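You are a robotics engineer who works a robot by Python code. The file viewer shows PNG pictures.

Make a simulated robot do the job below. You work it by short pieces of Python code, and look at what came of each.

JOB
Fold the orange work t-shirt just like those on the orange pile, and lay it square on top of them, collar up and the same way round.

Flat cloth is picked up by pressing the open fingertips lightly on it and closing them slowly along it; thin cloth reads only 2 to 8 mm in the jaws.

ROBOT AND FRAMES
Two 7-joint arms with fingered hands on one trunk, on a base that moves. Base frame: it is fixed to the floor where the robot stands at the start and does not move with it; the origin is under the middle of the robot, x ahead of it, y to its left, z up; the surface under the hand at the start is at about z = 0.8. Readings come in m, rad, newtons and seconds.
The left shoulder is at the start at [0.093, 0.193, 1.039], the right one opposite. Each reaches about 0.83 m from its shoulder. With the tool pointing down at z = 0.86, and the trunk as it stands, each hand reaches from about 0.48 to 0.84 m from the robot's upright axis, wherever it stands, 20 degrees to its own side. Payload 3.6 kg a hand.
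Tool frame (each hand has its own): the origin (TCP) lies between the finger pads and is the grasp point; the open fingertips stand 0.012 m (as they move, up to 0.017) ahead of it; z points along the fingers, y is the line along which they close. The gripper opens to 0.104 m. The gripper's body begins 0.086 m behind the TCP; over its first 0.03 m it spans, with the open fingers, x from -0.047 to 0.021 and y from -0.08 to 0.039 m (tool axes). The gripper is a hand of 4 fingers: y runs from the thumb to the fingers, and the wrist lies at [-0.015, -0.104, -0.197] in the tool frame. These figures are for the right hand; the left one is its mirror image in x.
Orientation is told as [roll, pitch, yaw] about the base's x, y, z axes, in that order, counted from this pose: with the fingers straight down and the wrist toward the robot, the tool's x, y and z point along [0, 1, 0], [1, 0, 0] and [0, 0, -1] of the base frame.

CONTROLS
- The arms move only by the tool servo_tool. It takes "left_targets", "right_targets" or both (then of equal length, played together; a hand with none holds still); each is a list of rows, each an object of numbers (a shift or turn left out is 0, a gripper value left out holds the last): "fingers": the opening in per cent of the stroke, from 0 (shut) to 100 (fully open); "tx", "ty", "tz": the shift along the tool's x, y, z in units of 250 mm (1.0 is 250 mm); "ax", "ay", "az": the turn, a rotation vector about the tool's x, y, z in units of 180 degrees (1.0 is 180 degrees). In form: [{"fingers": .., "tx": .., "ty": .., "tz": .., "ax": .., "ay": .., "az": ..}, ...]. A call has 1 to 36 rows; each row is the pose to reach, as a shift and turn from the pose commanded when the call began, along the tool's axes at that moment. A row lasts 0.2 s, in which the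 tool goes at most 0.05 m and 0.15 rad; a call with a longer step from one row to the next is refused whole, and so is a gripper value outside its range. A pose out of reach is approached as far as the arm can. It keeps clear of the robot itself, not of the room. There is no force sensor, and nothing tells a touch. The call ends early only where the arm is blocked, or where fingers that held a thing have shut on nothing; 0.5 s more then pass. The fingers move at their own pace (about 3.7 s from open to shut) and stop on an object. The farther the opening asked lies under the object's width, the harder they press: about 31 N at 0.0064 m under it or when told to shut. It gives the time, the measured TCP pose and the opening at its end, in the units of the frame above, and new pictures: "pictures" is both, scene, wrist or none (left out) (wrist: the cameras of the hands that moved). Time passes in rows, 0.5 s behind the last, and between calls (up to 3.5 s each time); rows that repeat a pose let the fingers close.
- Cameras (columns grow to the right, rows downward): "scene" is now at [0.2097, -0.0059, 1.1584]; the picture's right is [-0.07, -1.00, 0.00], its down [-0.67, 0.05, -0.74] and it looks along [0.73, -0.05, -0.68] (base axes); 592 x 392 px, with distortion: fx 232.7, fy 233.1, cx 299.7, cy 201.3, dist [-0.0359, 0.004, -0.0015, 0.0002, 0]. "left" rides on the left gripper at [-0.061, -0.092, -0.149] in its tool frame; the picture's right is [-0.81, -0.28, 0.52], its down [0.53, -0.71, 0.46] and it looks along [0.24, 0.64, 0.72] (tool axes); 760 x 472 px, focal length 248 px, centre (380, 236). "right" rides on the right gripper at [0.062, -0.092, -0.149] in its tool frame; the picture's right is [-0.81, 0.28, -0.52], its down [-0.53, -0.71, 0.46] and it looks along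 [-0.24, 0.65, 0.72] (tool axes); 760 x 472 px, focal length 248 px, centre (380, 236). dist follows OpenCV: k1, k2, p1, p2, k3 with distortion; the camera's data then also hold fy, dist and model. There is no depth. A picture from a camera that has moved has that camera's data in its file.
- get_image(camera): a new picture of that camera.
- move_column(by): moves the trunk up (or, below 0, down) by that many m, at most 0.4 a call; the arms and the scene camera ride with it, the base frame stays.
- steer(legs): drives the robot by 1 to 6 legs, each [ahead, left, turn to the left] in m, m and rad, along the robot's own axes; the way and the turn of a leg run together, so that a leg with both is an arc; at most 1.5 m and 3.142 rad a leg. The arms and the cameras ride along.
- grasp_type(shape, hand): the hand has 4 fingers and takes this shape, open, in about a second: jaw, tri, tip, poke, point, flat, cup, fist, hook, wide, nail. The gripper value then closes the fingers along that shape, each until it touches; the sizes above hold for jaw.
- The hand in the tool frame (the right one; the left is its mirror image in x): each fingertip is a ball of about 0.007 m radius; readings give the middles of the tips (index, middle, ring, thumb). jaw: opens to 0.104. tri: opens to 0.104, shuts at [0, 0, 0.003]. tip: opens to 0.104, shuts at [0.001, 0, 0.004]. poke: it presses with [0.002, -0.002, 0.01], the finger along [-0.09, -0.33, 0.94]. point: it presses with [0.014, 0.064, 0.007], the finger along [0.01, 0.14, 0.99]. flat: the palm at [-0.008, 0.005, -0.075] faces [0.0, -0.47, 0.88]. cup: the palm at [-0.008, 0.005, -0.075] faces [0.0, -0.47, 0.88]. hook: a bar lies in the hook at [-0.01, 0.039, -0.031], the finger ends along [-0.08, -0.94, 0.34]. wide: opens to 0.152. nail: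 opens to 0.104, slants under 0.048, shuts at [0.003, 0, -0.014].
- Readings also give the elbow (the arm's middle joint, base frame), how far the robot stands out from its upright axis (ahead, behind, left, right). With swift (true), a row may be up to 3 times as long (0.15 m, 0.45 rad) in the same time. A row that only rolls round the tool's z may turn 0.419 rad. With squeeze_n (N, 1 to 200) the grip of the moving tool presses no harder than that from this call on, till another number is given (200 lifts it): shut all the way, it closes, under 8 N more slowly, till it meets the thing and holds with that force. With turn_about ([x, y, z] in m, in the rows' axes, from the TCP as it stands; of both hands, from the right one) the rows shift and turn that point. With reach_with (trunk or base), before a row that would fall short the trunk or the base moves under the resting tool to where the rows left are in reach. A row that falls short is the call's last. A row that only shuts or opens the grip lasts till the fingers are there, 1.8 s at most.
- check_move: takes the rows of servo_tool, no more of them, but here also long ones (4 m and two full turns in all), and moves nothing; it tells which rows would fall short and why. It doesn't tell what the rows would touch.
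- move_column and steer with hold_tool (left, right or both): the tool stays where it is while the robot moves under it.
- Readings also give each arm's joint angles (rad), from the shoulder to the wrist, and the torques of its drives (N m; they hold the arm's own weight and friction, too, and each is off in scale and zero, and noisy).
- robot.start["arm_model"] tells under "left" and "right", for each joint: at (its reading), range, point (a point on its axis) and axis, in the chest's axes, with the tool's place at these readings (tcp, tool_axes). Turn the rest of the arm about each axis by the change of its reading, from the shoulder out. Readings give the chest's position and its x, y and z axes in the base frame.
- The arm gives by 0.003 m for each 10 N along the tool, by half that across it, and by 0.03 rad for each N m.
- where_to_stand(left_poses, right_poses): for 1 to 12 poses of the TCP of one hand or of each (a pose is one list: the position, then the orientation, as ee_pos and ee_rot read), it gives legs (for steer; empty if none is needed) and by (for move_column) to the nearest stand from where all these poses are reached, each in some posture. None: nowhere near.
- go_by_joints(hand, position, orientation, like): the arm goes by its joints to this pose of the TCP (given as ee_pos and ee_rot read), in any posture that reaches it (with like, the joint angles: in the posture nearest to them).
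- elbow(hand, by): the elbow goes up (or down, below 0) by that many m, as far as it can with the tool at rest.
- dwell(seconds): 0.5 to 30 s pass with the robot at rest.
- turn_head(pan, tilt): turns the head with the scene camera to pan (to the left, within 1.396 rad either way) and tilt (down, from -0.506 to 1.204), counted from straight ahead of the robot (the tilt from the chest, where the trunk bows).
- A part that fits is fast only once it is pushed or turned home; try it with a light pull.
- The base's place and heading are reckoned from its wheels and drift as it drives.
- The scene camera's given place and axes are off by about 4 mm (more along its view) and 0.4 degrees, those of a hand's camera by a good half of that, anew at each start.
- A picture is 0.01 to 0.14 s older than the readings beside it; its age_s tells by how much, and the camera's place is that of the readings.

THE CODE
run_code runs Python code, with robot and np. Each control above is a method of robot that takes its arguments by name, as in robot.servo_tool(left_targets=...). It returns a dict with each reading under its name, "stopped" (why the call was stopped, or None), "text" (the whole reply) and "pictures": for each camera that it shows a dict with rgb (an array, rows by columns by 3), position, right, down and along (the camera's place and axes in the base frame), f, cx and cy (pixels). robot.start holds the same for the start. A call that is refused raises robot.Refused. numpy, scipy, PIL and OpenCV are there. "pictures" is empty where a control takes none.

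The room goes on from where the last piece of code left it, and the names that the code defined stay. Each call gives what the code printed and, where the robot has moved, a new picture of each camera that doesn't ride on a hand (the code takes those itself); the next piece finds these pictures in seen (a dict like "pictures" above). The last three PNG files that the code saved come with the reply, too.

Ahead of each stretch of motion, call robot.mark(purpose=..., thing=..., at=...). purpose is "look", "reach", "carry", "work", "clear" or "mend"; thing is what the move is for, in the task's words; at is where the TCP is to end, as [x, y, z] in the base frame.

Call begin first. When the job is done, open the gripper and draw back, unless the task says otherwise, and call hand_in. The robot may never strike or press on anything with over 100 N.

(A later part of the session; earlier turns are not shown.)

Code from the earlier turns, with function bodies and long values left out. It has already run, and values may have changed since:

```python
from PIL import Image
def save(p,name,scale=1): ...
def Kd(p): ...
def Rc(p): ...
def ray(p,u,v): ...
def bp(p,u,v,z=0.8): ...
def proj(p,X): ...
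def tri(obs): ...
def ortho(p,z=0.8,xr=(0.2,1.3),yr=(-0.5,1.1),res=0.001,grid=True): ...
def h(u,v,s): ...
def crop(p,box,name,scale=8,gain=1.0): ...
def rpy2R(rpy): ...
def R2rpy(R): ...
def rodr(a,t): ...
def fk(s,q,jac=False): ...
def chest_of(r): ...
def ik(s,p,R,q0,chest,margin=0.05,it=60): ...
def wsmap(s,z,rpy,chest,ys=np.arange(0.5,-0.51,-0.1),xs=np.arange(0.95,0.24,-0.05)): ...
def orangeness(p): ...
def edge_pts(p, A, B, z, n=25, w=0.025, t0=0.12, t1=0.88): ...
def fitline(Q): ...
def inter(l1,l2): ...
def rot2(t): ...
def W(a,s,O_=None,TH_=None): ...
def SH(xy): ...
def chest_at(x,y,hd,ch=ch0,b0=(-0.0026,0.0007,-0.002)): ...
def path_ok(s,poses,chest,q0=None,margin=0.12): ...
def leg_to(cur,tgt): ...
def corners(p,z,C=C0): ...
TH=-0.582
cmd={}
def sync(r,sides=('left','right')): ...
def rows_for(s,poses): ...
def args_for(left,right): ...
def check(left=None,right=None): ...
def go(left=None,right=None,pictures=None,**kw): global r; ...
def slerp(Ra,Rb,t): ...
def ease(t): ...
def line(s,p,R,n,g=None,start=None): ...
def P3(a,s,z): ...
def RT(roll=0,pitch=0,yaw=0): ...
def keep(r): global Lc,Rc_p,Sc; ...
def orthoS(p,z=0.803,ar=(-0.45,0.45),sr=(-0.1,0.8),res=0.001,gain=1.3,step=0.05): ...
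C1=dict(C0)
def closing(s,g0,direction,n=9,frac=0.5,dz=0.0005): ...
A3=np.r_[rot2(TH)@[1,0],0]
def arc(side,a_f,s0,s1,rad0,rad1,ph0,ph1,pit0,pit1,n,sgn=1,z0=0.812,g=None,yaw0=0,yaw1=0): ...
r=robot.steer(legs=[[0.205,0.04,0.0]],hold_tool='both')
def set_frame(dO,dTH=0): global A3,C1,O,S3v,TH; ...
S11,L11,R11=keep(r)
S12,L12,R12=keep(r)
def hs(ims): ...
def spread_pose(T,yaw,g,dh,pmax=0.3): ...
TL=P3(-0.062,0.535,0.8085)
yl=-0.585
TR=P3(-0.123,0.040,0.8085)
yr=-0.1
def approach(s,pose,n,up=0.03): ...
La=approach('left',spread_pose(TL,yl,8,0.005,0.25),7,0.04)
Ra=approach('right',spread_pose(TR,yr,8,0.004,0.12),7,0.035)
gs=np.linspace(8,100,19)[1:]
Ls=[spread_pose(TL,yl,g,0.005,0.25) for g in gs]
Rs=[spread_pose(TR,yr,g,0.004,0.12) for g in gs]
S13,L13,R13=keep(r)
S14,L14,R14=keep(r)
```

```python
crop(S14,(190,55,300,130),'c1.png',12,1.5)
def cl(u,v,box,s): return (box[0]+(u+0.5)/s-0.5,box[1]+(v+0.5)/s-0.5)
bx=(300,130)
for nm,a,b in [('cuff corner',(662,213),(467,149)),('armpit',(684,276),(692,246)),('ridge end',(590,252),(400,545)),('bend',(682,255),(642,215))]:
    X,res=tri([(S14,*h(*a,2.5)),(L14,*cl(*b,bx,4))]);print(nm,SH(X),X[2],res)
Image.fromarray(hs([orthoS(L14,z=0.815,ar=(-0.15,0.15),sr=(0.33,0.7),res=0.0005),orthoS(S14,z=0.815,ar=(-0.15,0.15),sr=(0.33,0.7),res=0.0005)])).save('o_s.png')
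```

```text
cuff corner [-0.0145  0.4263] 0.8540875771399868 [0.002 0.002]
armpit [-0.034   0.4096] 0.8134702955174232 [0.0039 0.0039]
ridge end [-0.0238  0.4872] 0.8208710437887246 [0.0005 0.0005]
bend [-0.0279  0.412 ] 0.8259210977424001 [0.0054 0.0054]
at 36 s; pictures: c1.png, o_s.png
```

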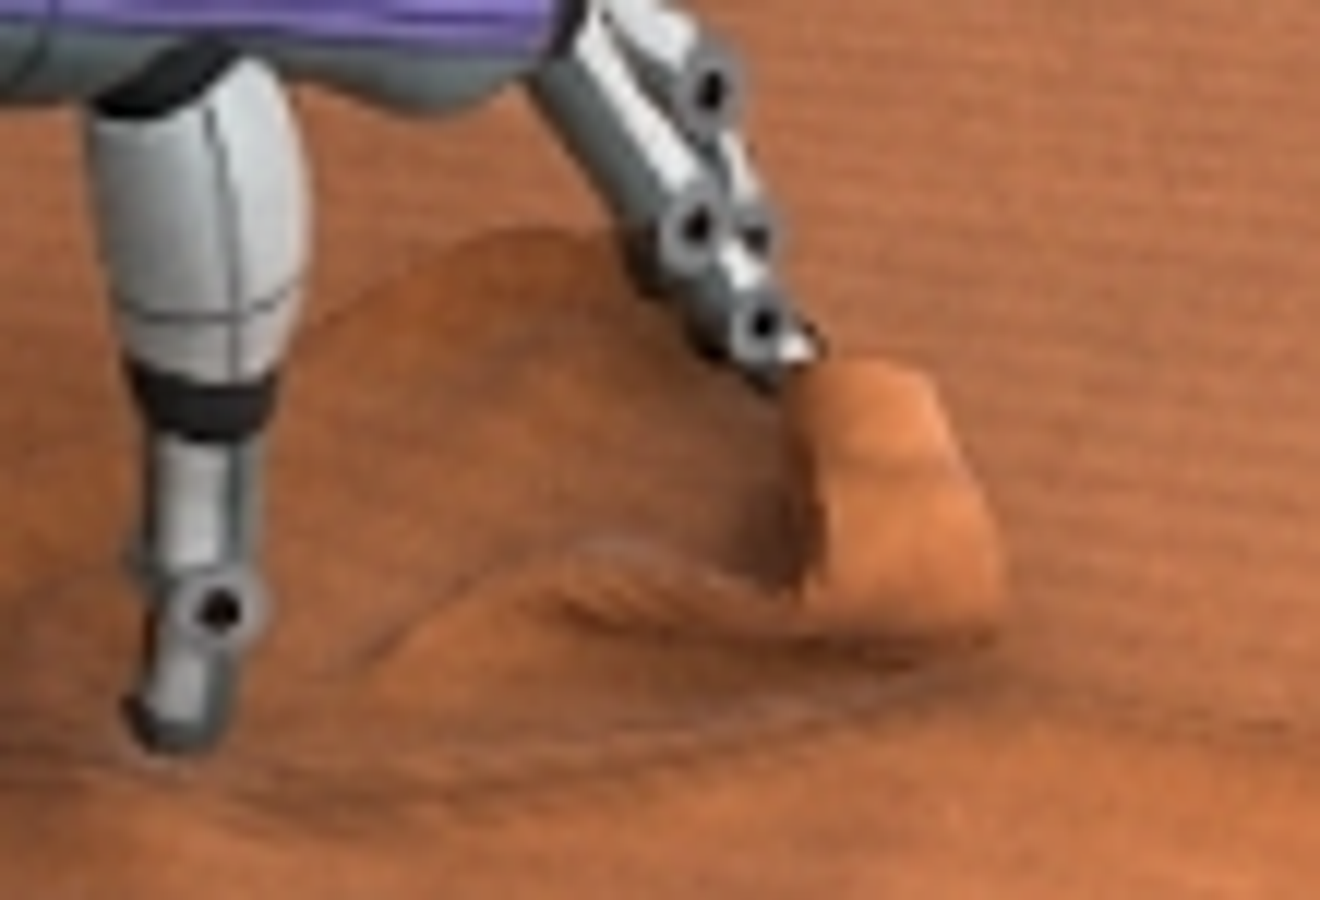

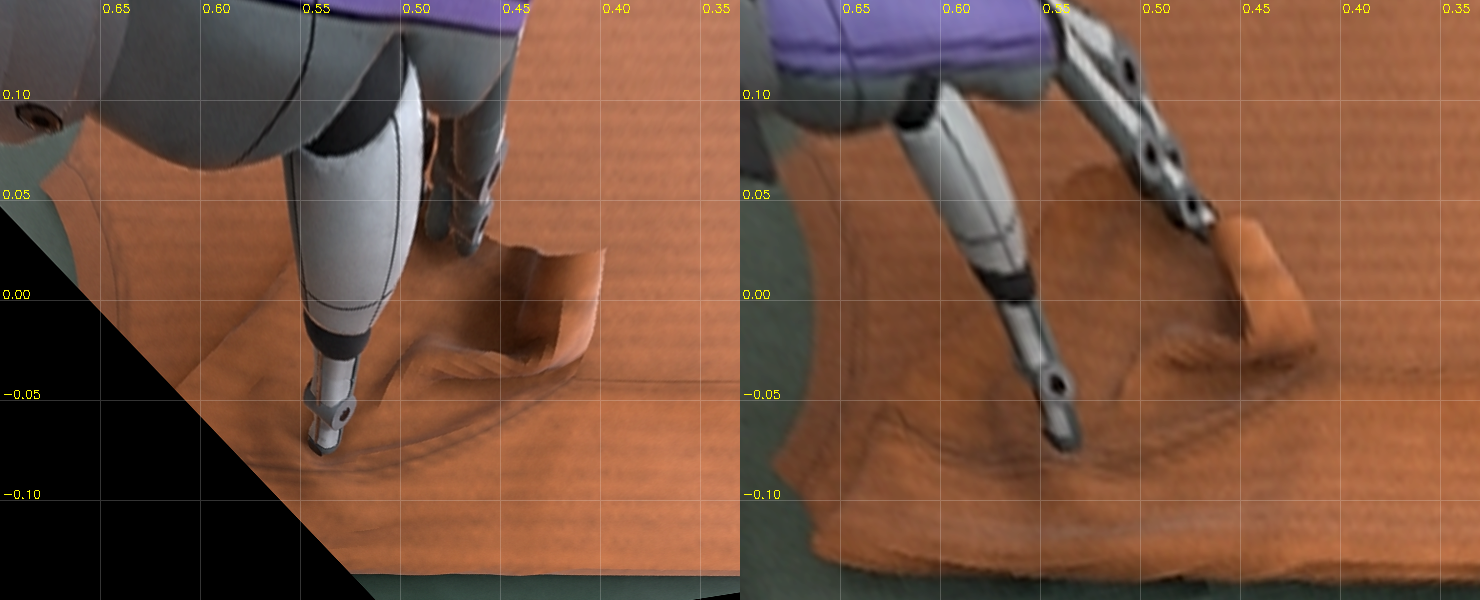

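```python
def finger_pose(side,F,R,g):
    sep=g*0.00104+0.014
    return (np.array(F)-R@np.array([0.011 if side=='left' else -0.011,sep/2,0.004]),R,g)
wp=[(0.030,0.478,0.826,-0.60,0.0,100),(0.005,0.480,0.838,-0.68,0.03,96),(-0.025,0.480,0.840,-0.76,0.06,91),(-0.048,0.478,0.832,-0.84,0.06,86),(-0.053,0.475,0.822,-0.88,0.06,81),
    (-0.045,0.465,0.8195,-0.88,0.06,76),(-0.033,0.451,0.8195,-0.88,0.06,71),(-0.020,0.436,0.8195,-0.88,0.06,66),(-0.007,0.421,0.8195,-0.88,0.06,61),(0.006,0.406,0.8195,-0.88,0.06,56),(0.019,0.391,0.820,-0.88,0.06,51),(0.034,0.378,0.824,-0.86,0.06,46),
    (0.052,0.376,0.842,-0.76,0.03,41),(0.075,0.395,0.865,-0.63,0.0,36),(0.10,0.425,0.885,-0.5,-0.03,31),(0.12,0.45,0.895,-0.4,-0.06,28)]
Lq=[finger_pose('left',P3(a,s,z),RT(0,pt,yw),g) for a,s,z,yw,pt,g in wp]
p0,Rr0=cmd['right']
Rq=[(p0+[0,0,0.012],Rr0,96),(p0+[0,0,0.028]+0.005*A3,Rr0,91)]
Rq+=line('right',P3(0.10,0.04,0.89),RT(0,-0.06,0),14,None,start=Rq[-1])
Rq=[(p,R,w[5]) for (p,R,_),w in zip(Rq,wp)]
check(Lq,Rq)
robot.mark(purpose='mend',thing='orange work t-shirt, smooth cuff corner',at=list(Lq[11][0]))
go(Lq,Rq,'both')
S15,L15,R15=keep(r)
```

```text
every row is in reach
left fingertips at the last pose, as now bent (base frame): [[0.947, 0.091, 0.899], [0.961, 0.101, 0.898], [0.976, 0.109, 0.902], [0.887, 0.193, 0.892]]
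right fingertips at the last pose, as now bent (base frame): [[0.751, -0.227, 0.891], [0.741, -0.241, 0.89], [0.732, -0.255, 0.894], [0.651, -0.168, 0.886]]
left pos [0.9194, 0.1432, 0.8984] err [-0.0002 -0.0005  0.0007] rot [-0.004, -0.058, -0.983] w 0.0274 tq [15.24, 0.41, 8.02, 0.12, -0.16, 0.64, 0.16]
right pos [0.6977, -0.1992, 0.8903] err [-0.0004  0.0002  0.0003] rot [-0.004, -0.059, -0.583] w 0.0281 tq [16.68, 0.09, 6.44, 0.2, -0.31, -0.42, -0.04]
at 42 s; pictures: scene, scene.png, left.png, right.png
```

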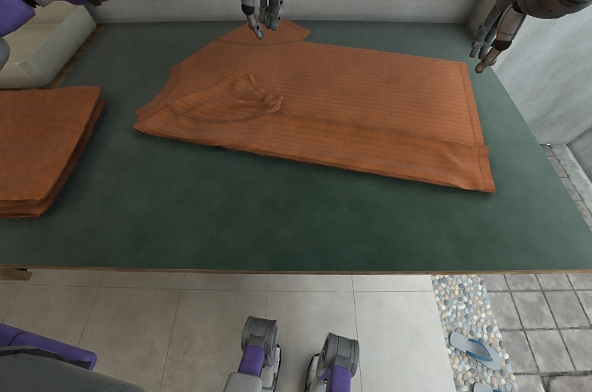

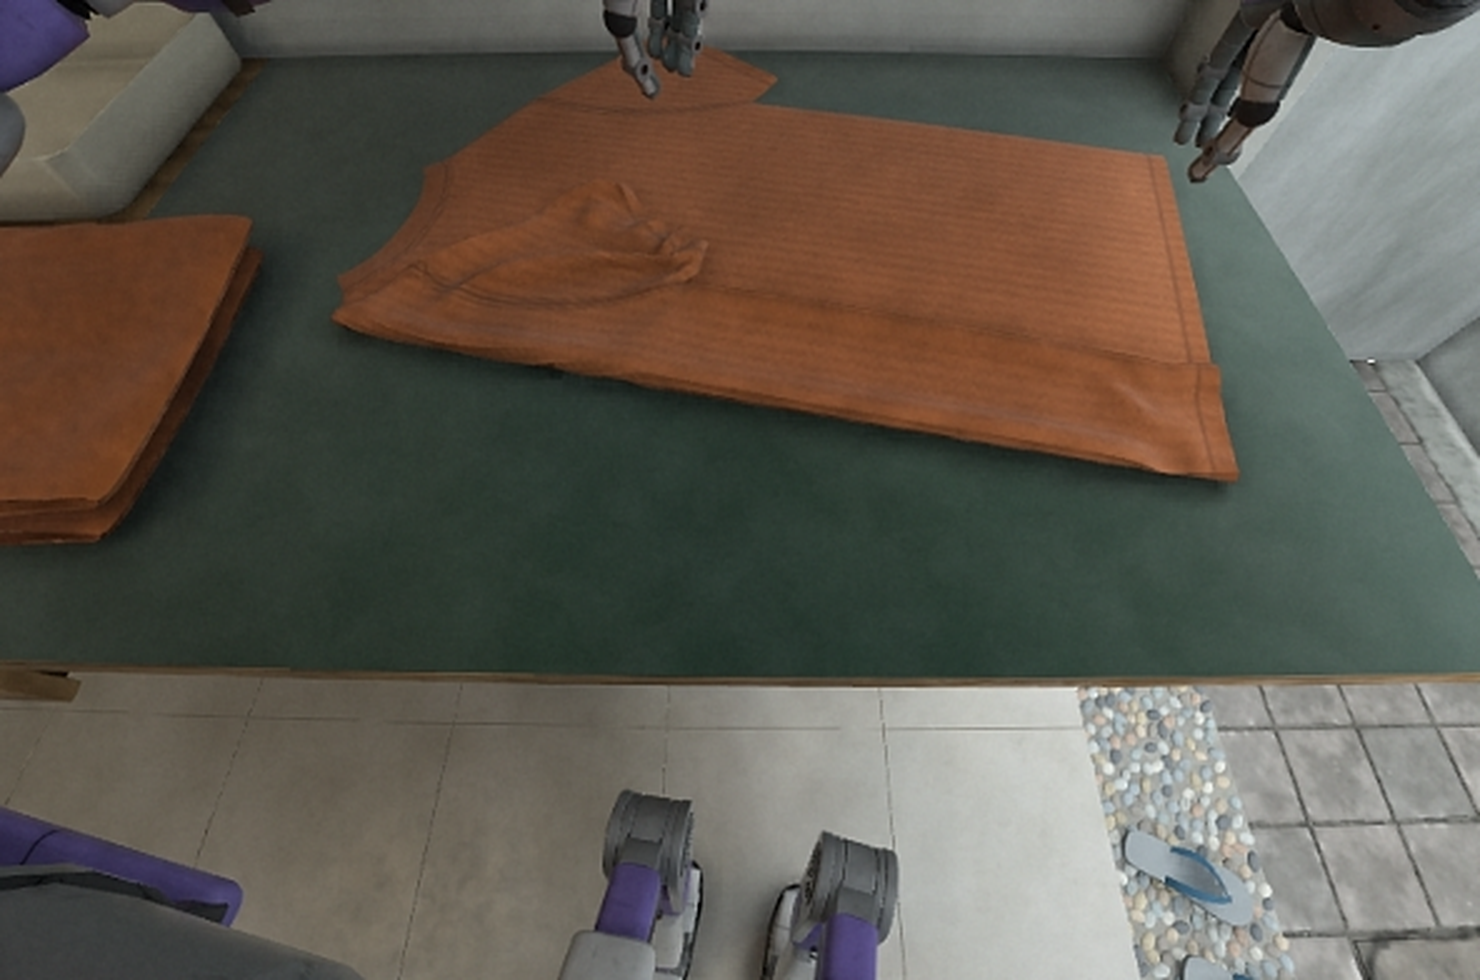

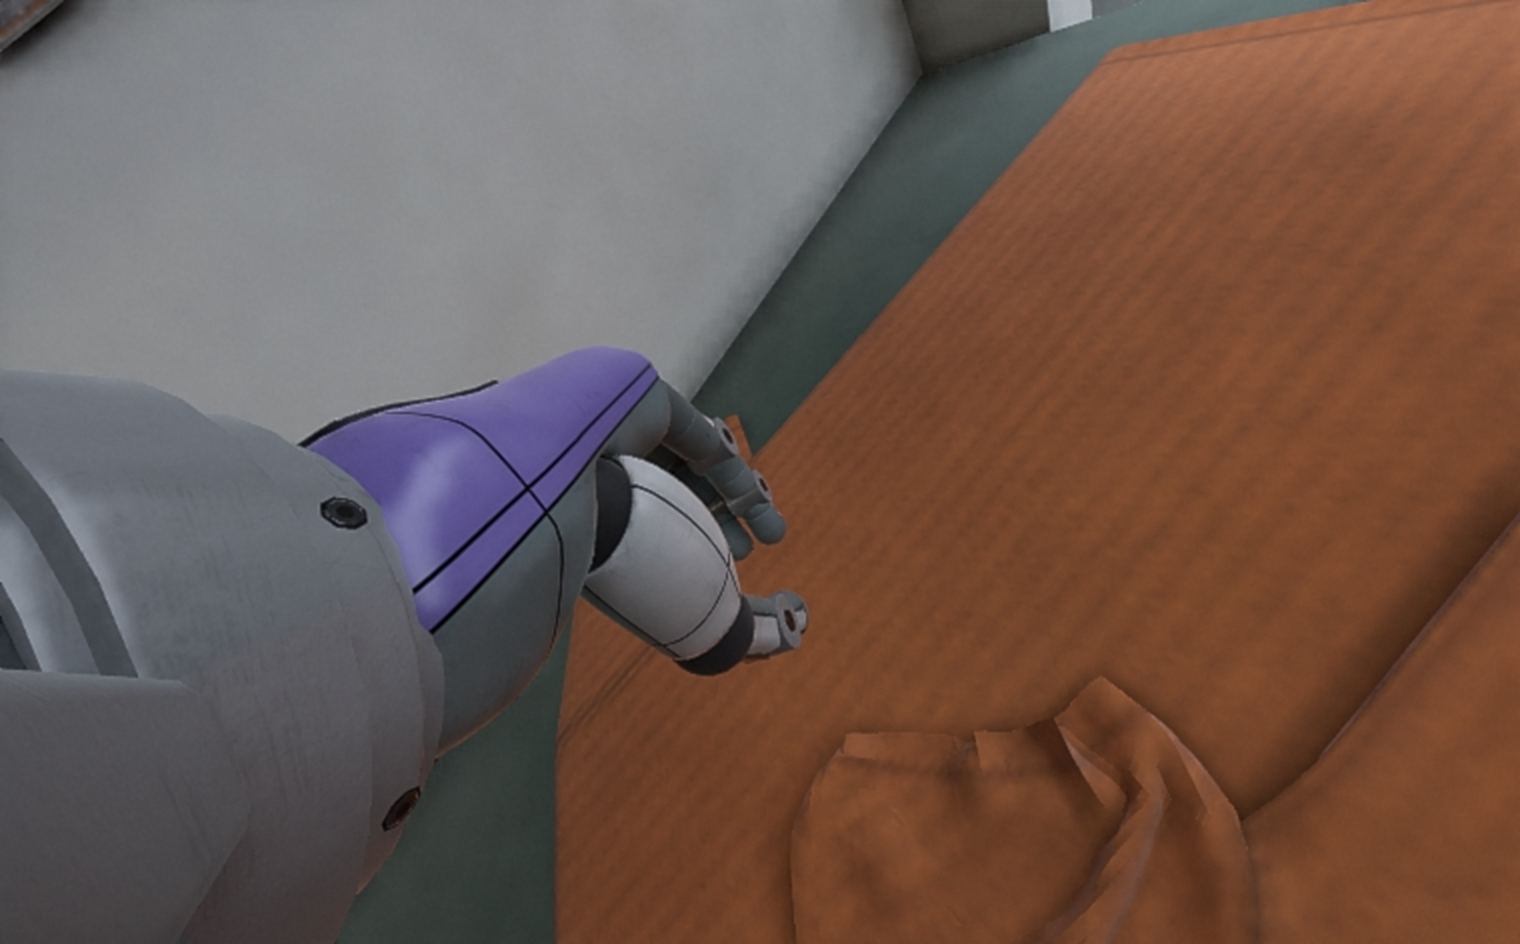

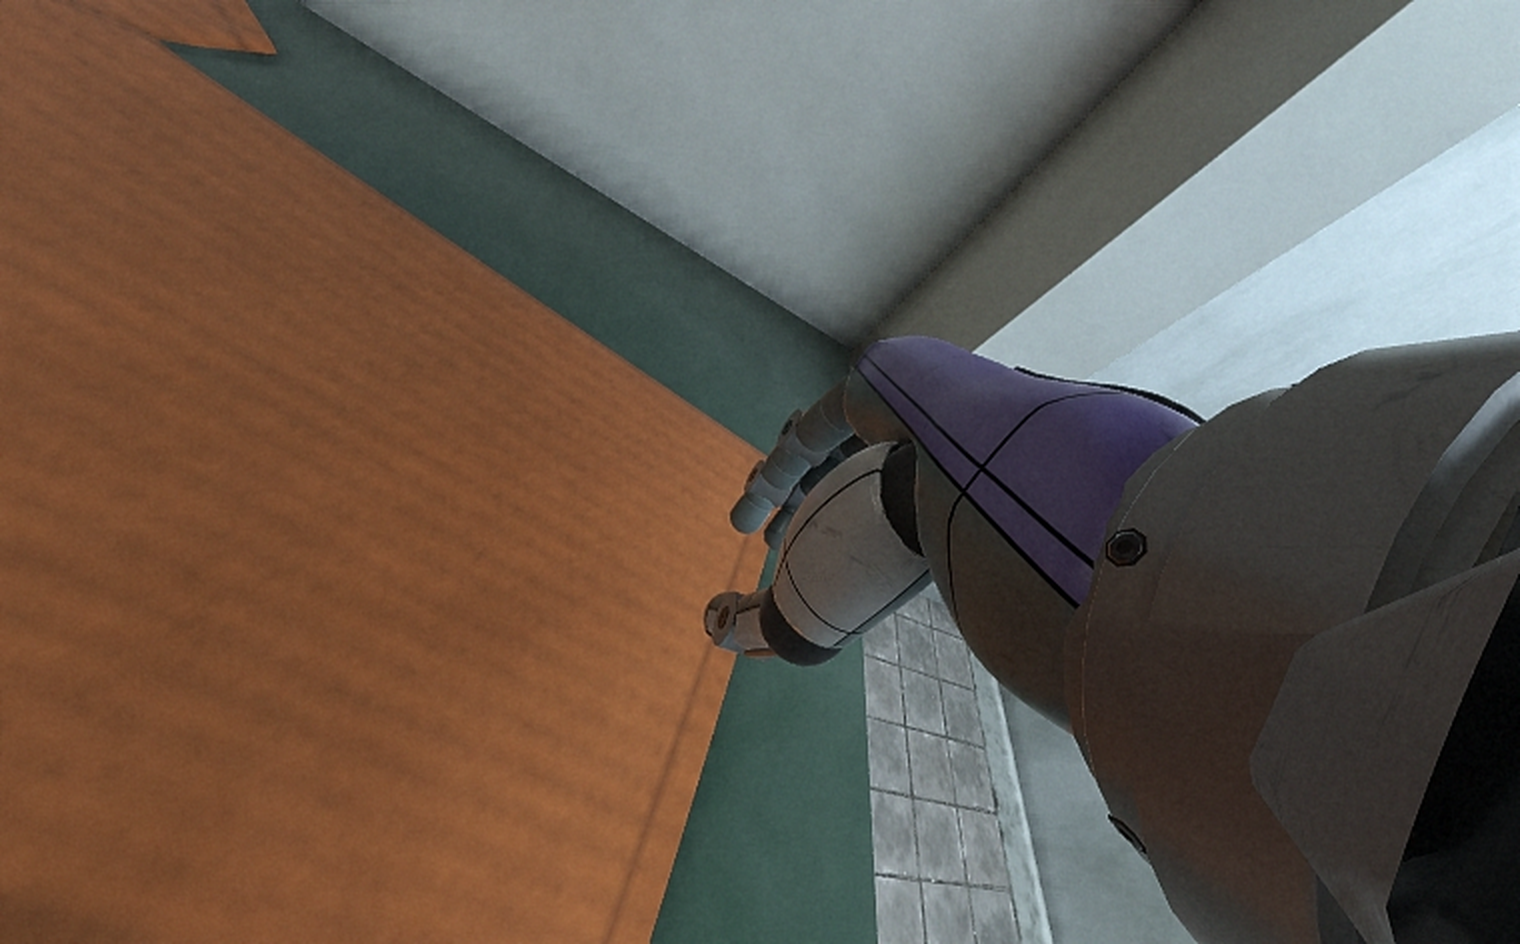

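```python
crop(L11,(225,0,345,100),'c1.png',10,1.7)
crop(L12,(320,110,460,200),'c2.png',9,1.7)
crop(S12,(225,0,325,50),'c3.png',13,1.7)
for p,pts in [(L11,[(345,385),(470,210),(600,10)]),(L12,[(770,272),(900,130),(1030,5)]),(R15,[(305,8),(600,195),(840,345)]),(R12,[(640,5),(780,110),(920,212)])]:
    print([SH(bp(p,*h(u,v,2),0.8)).round(4).tolist() for u,v in pts])
```

```text
[[0.283, 0.7343], [0.3147, 0.5919], [0.352, 0.4611]]
[[0.3461, 0.4649], [0.3819, 0.333], [0.4003, 0.2203]]
[[0.3601, 0.4283], [0.3973, 0.2287], [0.4462, -0.0153]]
[[0.3898, 0.2785], [0.4137, 0.146], [0.4482, -0.0188]]
at 42 s; pictures: c1.png, c2.png, c3.png
```

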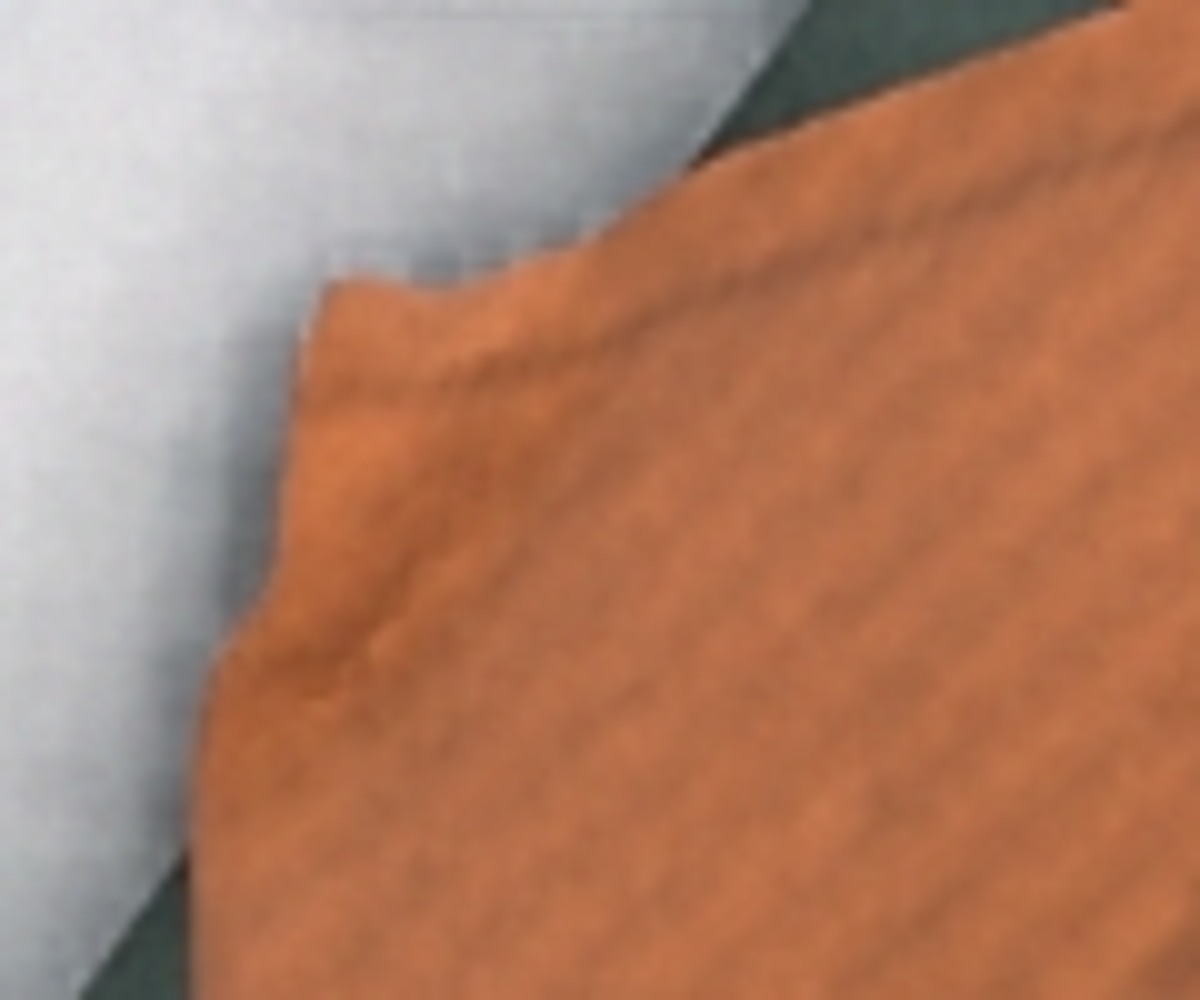

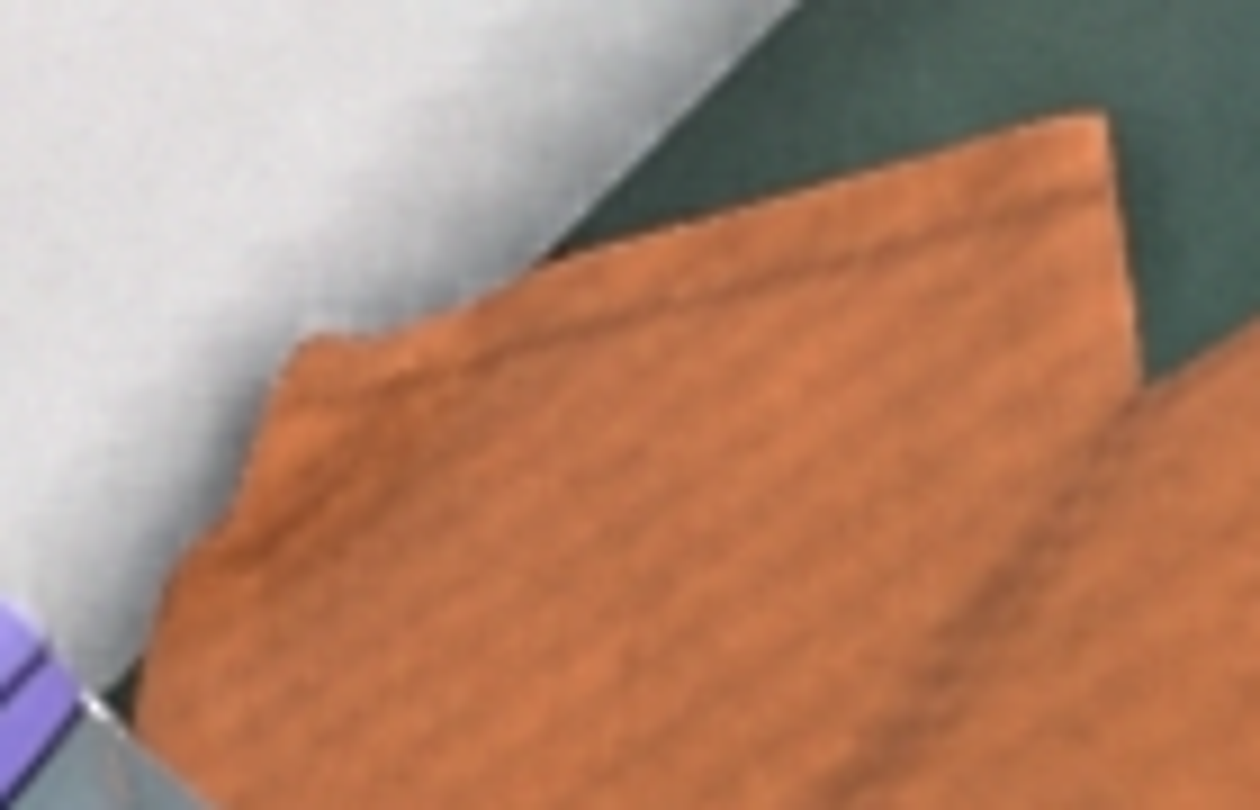

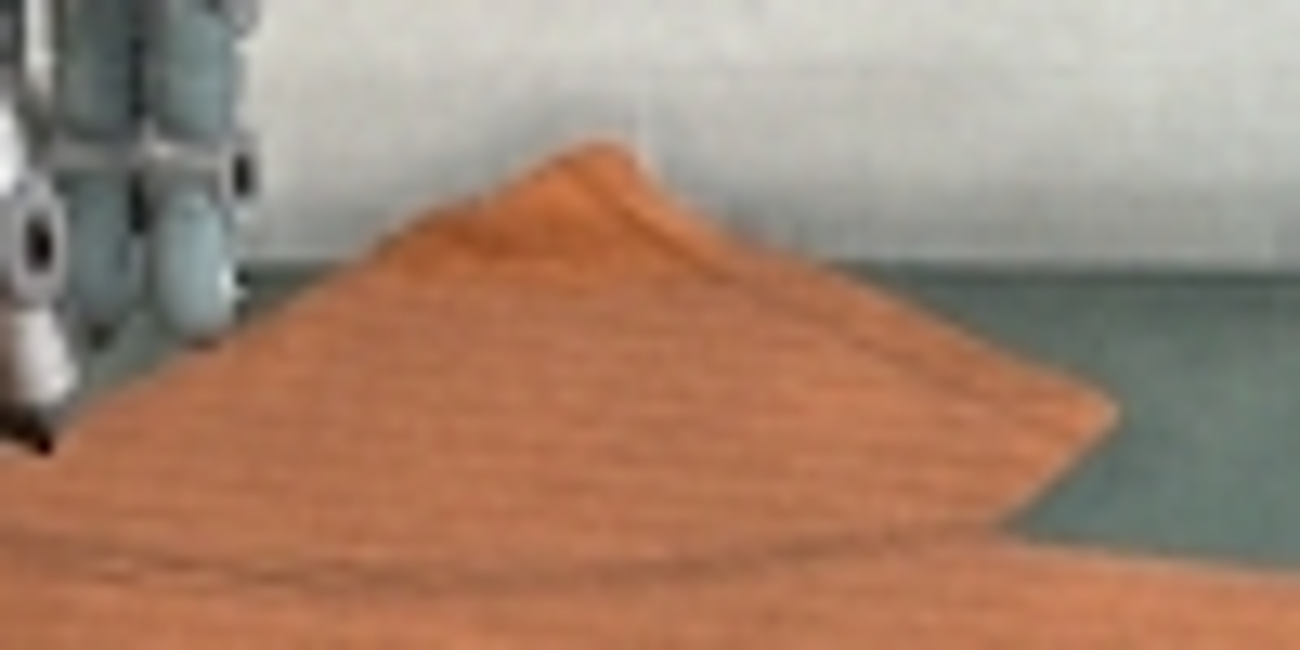

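```python
for nm,a,b,c in [('tip',(330,283),(305,337),(607,145)),('seam kink',(215,665),(175,570),(420,228)),('seam hem line',(300,400),(275,400),(562,160)),('cuff kink',(590,243),(465,303),(760,245)),('low corner',None,(1105,110),(1120,405))]:
    obs=[(L12,*cl(*b,(320,110),9)),(S12,*cl(*c,(225,0),13))]
    if a: obs.append((L11,*cl(*a,(225,0),10)))
    X,res=tri(obs);print(nm,SH(X),X[2],res)
    if a: X,res=tri([obs[0],obs[2]]);print('   hand only',SH(X),X[2],res)
# wall foot
for p,bx,s_,pts in [(L11,(225,0),10,[(80,995),(185,850),(700,155),(805,3)]),(L12,(320,110),9,[(110,690),(545,258),(800,2)])]:
    print([SH(bp(p,*cl(u,v,bx,s_),0.8)).round(4).tolist() for u,v in pts])
ql=np.array(r['left_joint angles']);qr=np.array(r['right_joint angles'])
print(SH(r['robot x, y, heading'][:2]))
for name,P_ in [('flat pinch p-0.2',[0.305,0.535,0.812,0,-0.2,0]),('flat pinch p0',[0.305,0.535,0.812,0,0,0]),('wall pinch',[0.325,0.53,0.82,0.78,0,-1.37]),('wall pinch30',[0.325,0.53,0.82,0.55,0,-1.37])]:
  for a0 in (-0.54,-0.51,-0.48):
    print(name,a0,[(s0,round(float(path_ok('left',[P_],chest_at(a0,s0,0),ql,0.08)[0]),3),round(float(path_ok('right',[[0.22,0.035,0.812,0,0,0]],chest_at(a0,s0,0),qr,0.08)[0]),3)) for s0 in (0.22,0.28,0.34,0.4)])
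```

```text
tip [0.3308 0.5094] 0.8299642263452336 [0.0007 0.0011 0.0017]
   hand only [0.349  0.5127] 0.8166919678247344 [0.0005 0.0005]
seam kink [0.3235 0.5491] 0.8156047310625814 [0.0008 0.0005 0.0012]
   hand only [0.3293 0.5506] 0.8112287587823892 [0.0009 0.0009]
seam hem line [0.3254 0.5186] 0.8283559020168771 [0.0006 0.0018 0.0023]
   hand only [0.3448 0.5232] 0.8136593051152545 [0.0009 0.0009]
cuff kink [0.3483 0.4859] 0.8038420340108963 [0.002  0.0051 0.0032]
   hand only [0.361  0.4891] 0.79217317528816 [0.0001 0.0001]
low corner [0.2896 0.393 ] 0.8098591727957696 [0.0017 0.0017]
[[0.3236, 0.5911], [0.3281, 0.5694], [0.3468, 0.4722], [0.3514, 0.4532]]
[[0.3281, 0.5755], [0.3481, 0.4727], [0.3596, 0.4156]]
[-0.578   0.2712]
flat pinch p-0.2 -0.54 [(0.22, 0.024, 0.0), (0.28, 0.014, 0.0), (0.34, 0.009, 0.0), (0.4, 0.01, 0.02)]
flat pinch p-0.2 -0.51 [(0.22, 0.0, 0.0), (0.28, 0.0, 0.0), (0.34, 0.0, 0.0), (0.4, 0.0, 0.004)]
flat pinch p-0.2 -0.48 [(0.22, 0.0, 0.0), (0.28, 0.0, 0.0), (0.34, 0.0, 0.0), (0.4, 0.0, 0.0)]
flat pinch p0 -0.54 [(0.22, 0.065, 0.0), (0.28, 0.055, 0.0), (0.34, 0.051, 0.0), (0.4, 0.052, 0.02)]
flat pinch p0 -0.51 [(0.22, 0.027, 0.0), (0.28, 0.018, 0.0), (0.34, 0.014, 0.0), (0.4, 0.015, 0.004)]
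flat pinch p0 -0.48 [(0.22, 0.001, 0.0), (0.28, 0.0, 0.0), (0.34, 0.0, 0.0), (0.4, 0.0, 0.0)]
wall pinch -0.54 [(0.22, 0.062, 0.0), (0.28, 0.048, 0.0), (0.34, 0.031, 0.0), (0.4, 0.026, 0.02)]
wall pinch -0.51 [(0.22, 0.112, 0.0), (0.28, 0.01, 0.0), (0.34, 0.001, 0.0), (0.4, 0.0, 0.004)]
wall pinch -0.48 [(0.22, 0.0, 0.0), (0.28, 0.0, 0.0), (0.34, 0.0, 0.0), (0.4, 0.0, 0.0)]
wall pinch30 -0.54 [(0.22, 0.082, 0.0), (0.28, 0.073, 0.0), (0.34, 0.067, 0.0), (0.4, 0.064, 0.02)]
wall pinch30 -0.51 [(0.22, 0.064, 0.0), (0.28, 0.05, 0.0), (0.34, 0.041, 0.0), (0.4, 0.061, 0.004)]
wall pinch30 -0.48 [(0.22, 0.036, 0.0), (0.28, 0.016, 0.0), (0.34, 0.006, 0.0), (0.4, 0.002, 0.0)]
at 42 s; pictures: none, as the robot has not moved
```

```python
pL=np.array(r['left_ee_pos']);RL=rpy2R(r['left_ee_rot'])
def tool_hit(p,u,v,x):
    o=RL.T@(np.array(p['position'])-pL);d=RL.T@ray(p,u,v);return o+d*(x-o[0])/d[0]
for nm,uv,x in [('tip',(770,527),-0.006),('DIP',(764,487),-0.014),('PIP',(725,437),-0.014),('MCP',(655,365),-0.018)]:
    print(nm,tool_hit(L15,*h(*uv,2),x))
crop(S14,(170,30,290,130),'c1.png',9,1.4)
nw=np.array([0.98,0.196,0])
def wall_gap(P_):
    R=rpy2R(P_[3:]);p=np.array(P_[:3])
    out=[]
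    for y,z,rad in [(0.022,0.004,0.007),(0.03,-0.02,0.009),(0.034,-0.045,0.010),(0.028,-0.09,0.012)]:
        out.append(min(nw@(np.array([0.3365,0.53,0])-(p+R@[x,y,z]))-rad for x in(-0.008,0.028)))
    return np.round(out,4)
for yaw,roll,pit,c in [(0.5,0,-0.05,(0.293,0.548)),(0.6,0.1,-0.05,(0.295,0.547)),(0.7,0.1,-0.05,(0.296,0.545)),(0.9,0.1,-0.05,(0.298,0.543))]:
  for rs in (1,-1):
    P_=[c[0],c[1],0.812,roll*rs,pit,yaw]
    R=rpy2R(P_[3:])
    print(yaw,roll*rs,'gap',wall_gap(P_),'zaxis',R[:,2].round(2),'tips',[(np.array(P_[:3])+R@t).round(3).tolist() for t in([-0.006,0.022,0.004],[0.011,0.022,0.004],[0.028,0.022,0],[0,-0.022,0.003])])
    print('    ',[(a0,s0,hd,round(float(path_ok('left',[P_],chest_at(a0,s0,hd),ql,0.08)[0]),3),round(float(path_ok('right',[[0.22,0.035,0.812,0,0,0]],chest_at(a0,s0,hd),qr,0.08)[0]),3)) for a0,s0,hd in [(-0.49,0.29,0),(-0.49,0.29,-0.15),(-0.475,0.27,-0.1),(-0.46,0.25,0)]])
```

```text
tip [-0.006   0.0141  0.0012]
DIP [-0.014   0.0215 -0.0119]
PIP [-0.014   0.0336 -0.0324]
MCP [-0.018   0.0286 -0.0752]
0.5 0 gap [ 0.0086  0.0001 -0.0035  0.0023] zaxis [ 0.04  0.02 -1.  ] tips [[0.315, 0.553, 0.809], [0.307, 0.568, 0.809], [0.299, 0.583, 0.813], [0.274, 0.538, 0.808]]
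     [(-0.49, 0.29, 0, 0.0, 0.0), (-0.49, 0.29, -0.15, 0.0, 0.0), (-0.475, 0.27, -0.1, 0.0, 0.0), (-0.46, 0.25, 0, 0.0, 0.0)]
0.5 0 gap [ 0.0086  0.0001 -0.0035  0.0023] zaxis [ 0.04  0.02 -1.  ] tips [[0.315, 0.553, 0.809], [0.307, 0.568, 0.809], [0.299, 0.583, 0.813], [0.274, 0.538, 0.808]]
     [(-0.49, 0.29, 0, 0.0, 0.0), (-0.49, 0.29, -0.15, 0.0, 0.0), (-0.475, 0.27, -0.1, 0.0, 0.0), (-0.46, 0.25, 0, 0.0, 0.0)]
0.6 0.1 gap [ 0.007  -0.0022 -0.0067 -0.0029] zaxis [-0.02  0.11 -0.99] tips [[0.316, 0.555, 0.809], [0.307, 0.569, 0.81], [0.297, 0.582, 0.816], [0.277, 0.535, 0.808]]
     [(-0.49, 0.29, 0, 0.0, 0.0), (-0.49, 0.29, -0.15, 0.0, 0.0), (-0.475, 0.27, -0.1, 0.0, 0.0), (-0.46, 0.25, 0, 0.0, 0.0)]
0.6 -0.1 gap [ 0.0067 -0.0006 -0.0031  0.0042] zaxis [ 0.1  -0.05 -0.99] tips [[0.317, 0.554, 0.81], [0.307, 0.568, 0.808], [0.298, 0.582, 0.81], [0.277, 0.534, 0.808]]
     [(-0.49, 0.29, 0, 0.0, 0.0), (-0.49, 0.29, -0.15, 0.0, 0.0), (-0.475, 0.27, -0.1, 0.0, 0.0), (-0.46, 0.25, 0, 0.0, 0.0)]
0.7 0.1 gap [ 0.0067 -0.0024 -0.0071 -0.004 ] zaxis [-0.03  0.11 -0.99] tips [[0.317, 0.555, 0.809], [0.306, 0.568, 0.81], [0.295, 0.58, 0.816], [0.279, 0.531, 0.808]]
     [(-0.49, 0.29, 0, 0.006, 0.0), (-0.49, 0.29, -0.15, 0.0, 0.0), (-0.475, 0.27, -0.1, 0.0, 0.0), (-0.46, 0.25, 0, 0.0, 0.0)]
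0.7 -0.1 gap [ 0.0063 -0.0005 -0.0027  0.0047] zaxis [ 0.1  -0.04 -0.99] tips [[0.317, 0.554, 0.81], [0.306, 0.567, 0.808], [0.295, 0.581, 0.81], [0.28, 0.531, 0.808]]
     [(-0.49, 0.29, 0, 0.0, 0.0), (-0.49, 0.29, -0.15, 0.0, 0.0), (-0.475, 0.27, -0.1, 0.0, 0.0), (-0.46, 0.25, 0, 0.0, 0.0)]
0.9 0.1 gap [ 0.0064 -0.0024 -0.0071 -0.0057] zaxis [-0.05  0.1  -0.99] tips [[0.316, 0.557, 0.809], [0.303, 0.567, 0.81], [0.29, 0.577, 0.816], [0.284, 0.526, 0.808]]
     [(-0.49, 0.29, 0, 0.096, 0.0), (-0.49, 0.29, -0.15, 0.0, 0.0), (-0.475, 0.27, -0.1, 0.0, 0.0), (-0.46, 0.25, 0, 0.0, 0.0)]
0.9 -0.1 gap [ 0.0059  0.0003 -0.0012  0.006 ] zaxis [ 0.11 -0.02 -0.99] tips [[0.317, 0.556, 0.81], [0.304, 0.567, 0.808], [0.29, 0.578, 0.81], [0.285, 0.526, 0.808]]
     [(-0.49, 0.29, 0, 0.0, 0.0), (-0.49, 0.29, -0.15, 0.0, 0.0), (-0.475, 0.27, -0.1, 0.0, 0.0), (-0.46, 0.25, 0, 0.0, 0.0)]
at 42 s; pictures: c1.png
```

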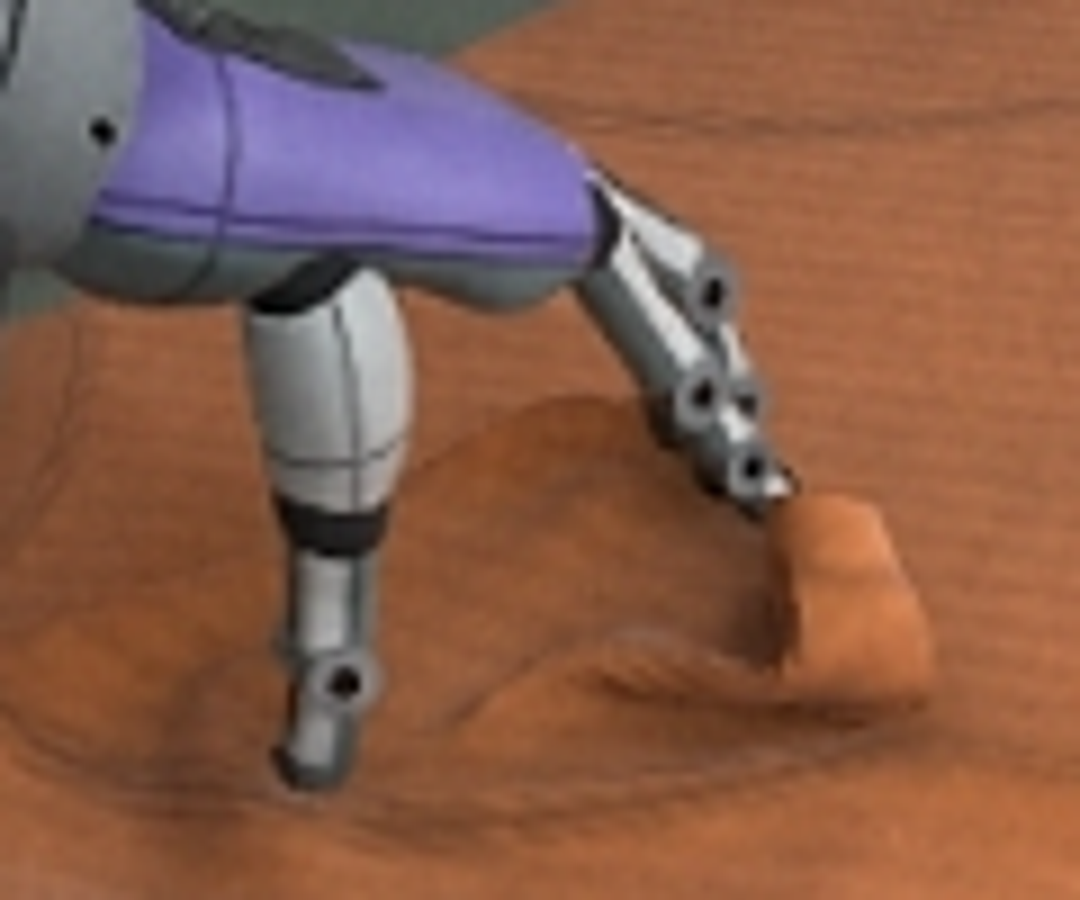

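```python
tg=[*W(-0.487,0.28),TH-0.12]
leg=leg_to(r['robot x, y, heading'],tg);print(leg)
robot.mark(purpose='reach',thing='orange work t-shirt, far sleeve and hem corner',at=list(P3(0.293,0.546,0.812)))
r=robot.steer(legs=[leg]);sync(r)
print(r['stopped'],r['robot x, y, heading'],SH(r['robot x, y, heading'][:2]),SH(cmd['left'][0]),SH(cmd['right'][0]))
S16,L16,R16=keep(r)
for nm,p in [('S',S16),('L',L16),('R',R16)]:
    print(nm,{k:np.round(SH(v),4).tolist() for k,v in corners(p,0.802,C1).items() if k in('fh','fa','fl')})
    for a,b in [('nh','fh'),('fh','fa'),('fs','fn')]:
        uv=edge_pts(p,C1[a],C1[b],0.802)
        if len(uv)>3: print('  ',a,b,SH(bp(p,*uv[0],0.802)),SH(bp(p,*uv[-1],0.802)))
```

```text
[0.09037451069520094, 0.01420810018719095, -0.12199999999999989]
None [0.3416, 0.3148, -0.701] [-0.4809  0.2724] [0.2052 0.3739] [ 0.1597 -0.0317]
S {'fh': [0.2517, -0.0019], 'fa': [0.2542, 0.4139], 'fl': [0.3088, 0.3924]}
   nh fh [-0.1243 -0.0001] [ 0.1862 -0.002 ]
   fh fa [0.2526 0.0499] [0.2543 0.3606]
   fs fn [0.2057 0.6434] [0.1161 0.6777]
L {'fh': [0.2488, -0.001]}
   nh fh [ 0.1086 -0.0014] [ 0.1862 -0.0011]
   fh fa [0.2486 0.0499] [0.2489 0.3606]
R {'fh': [0.2522, -0.0008]}
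   nh fh [ 0.0621 -0.0005] [ 0.1863 -0.0007]
   fh fa [0.2522 0.0499] [0.2526 0.257 ]
at 44 s; pictures: scene, scene.png, left.png, right.png
```

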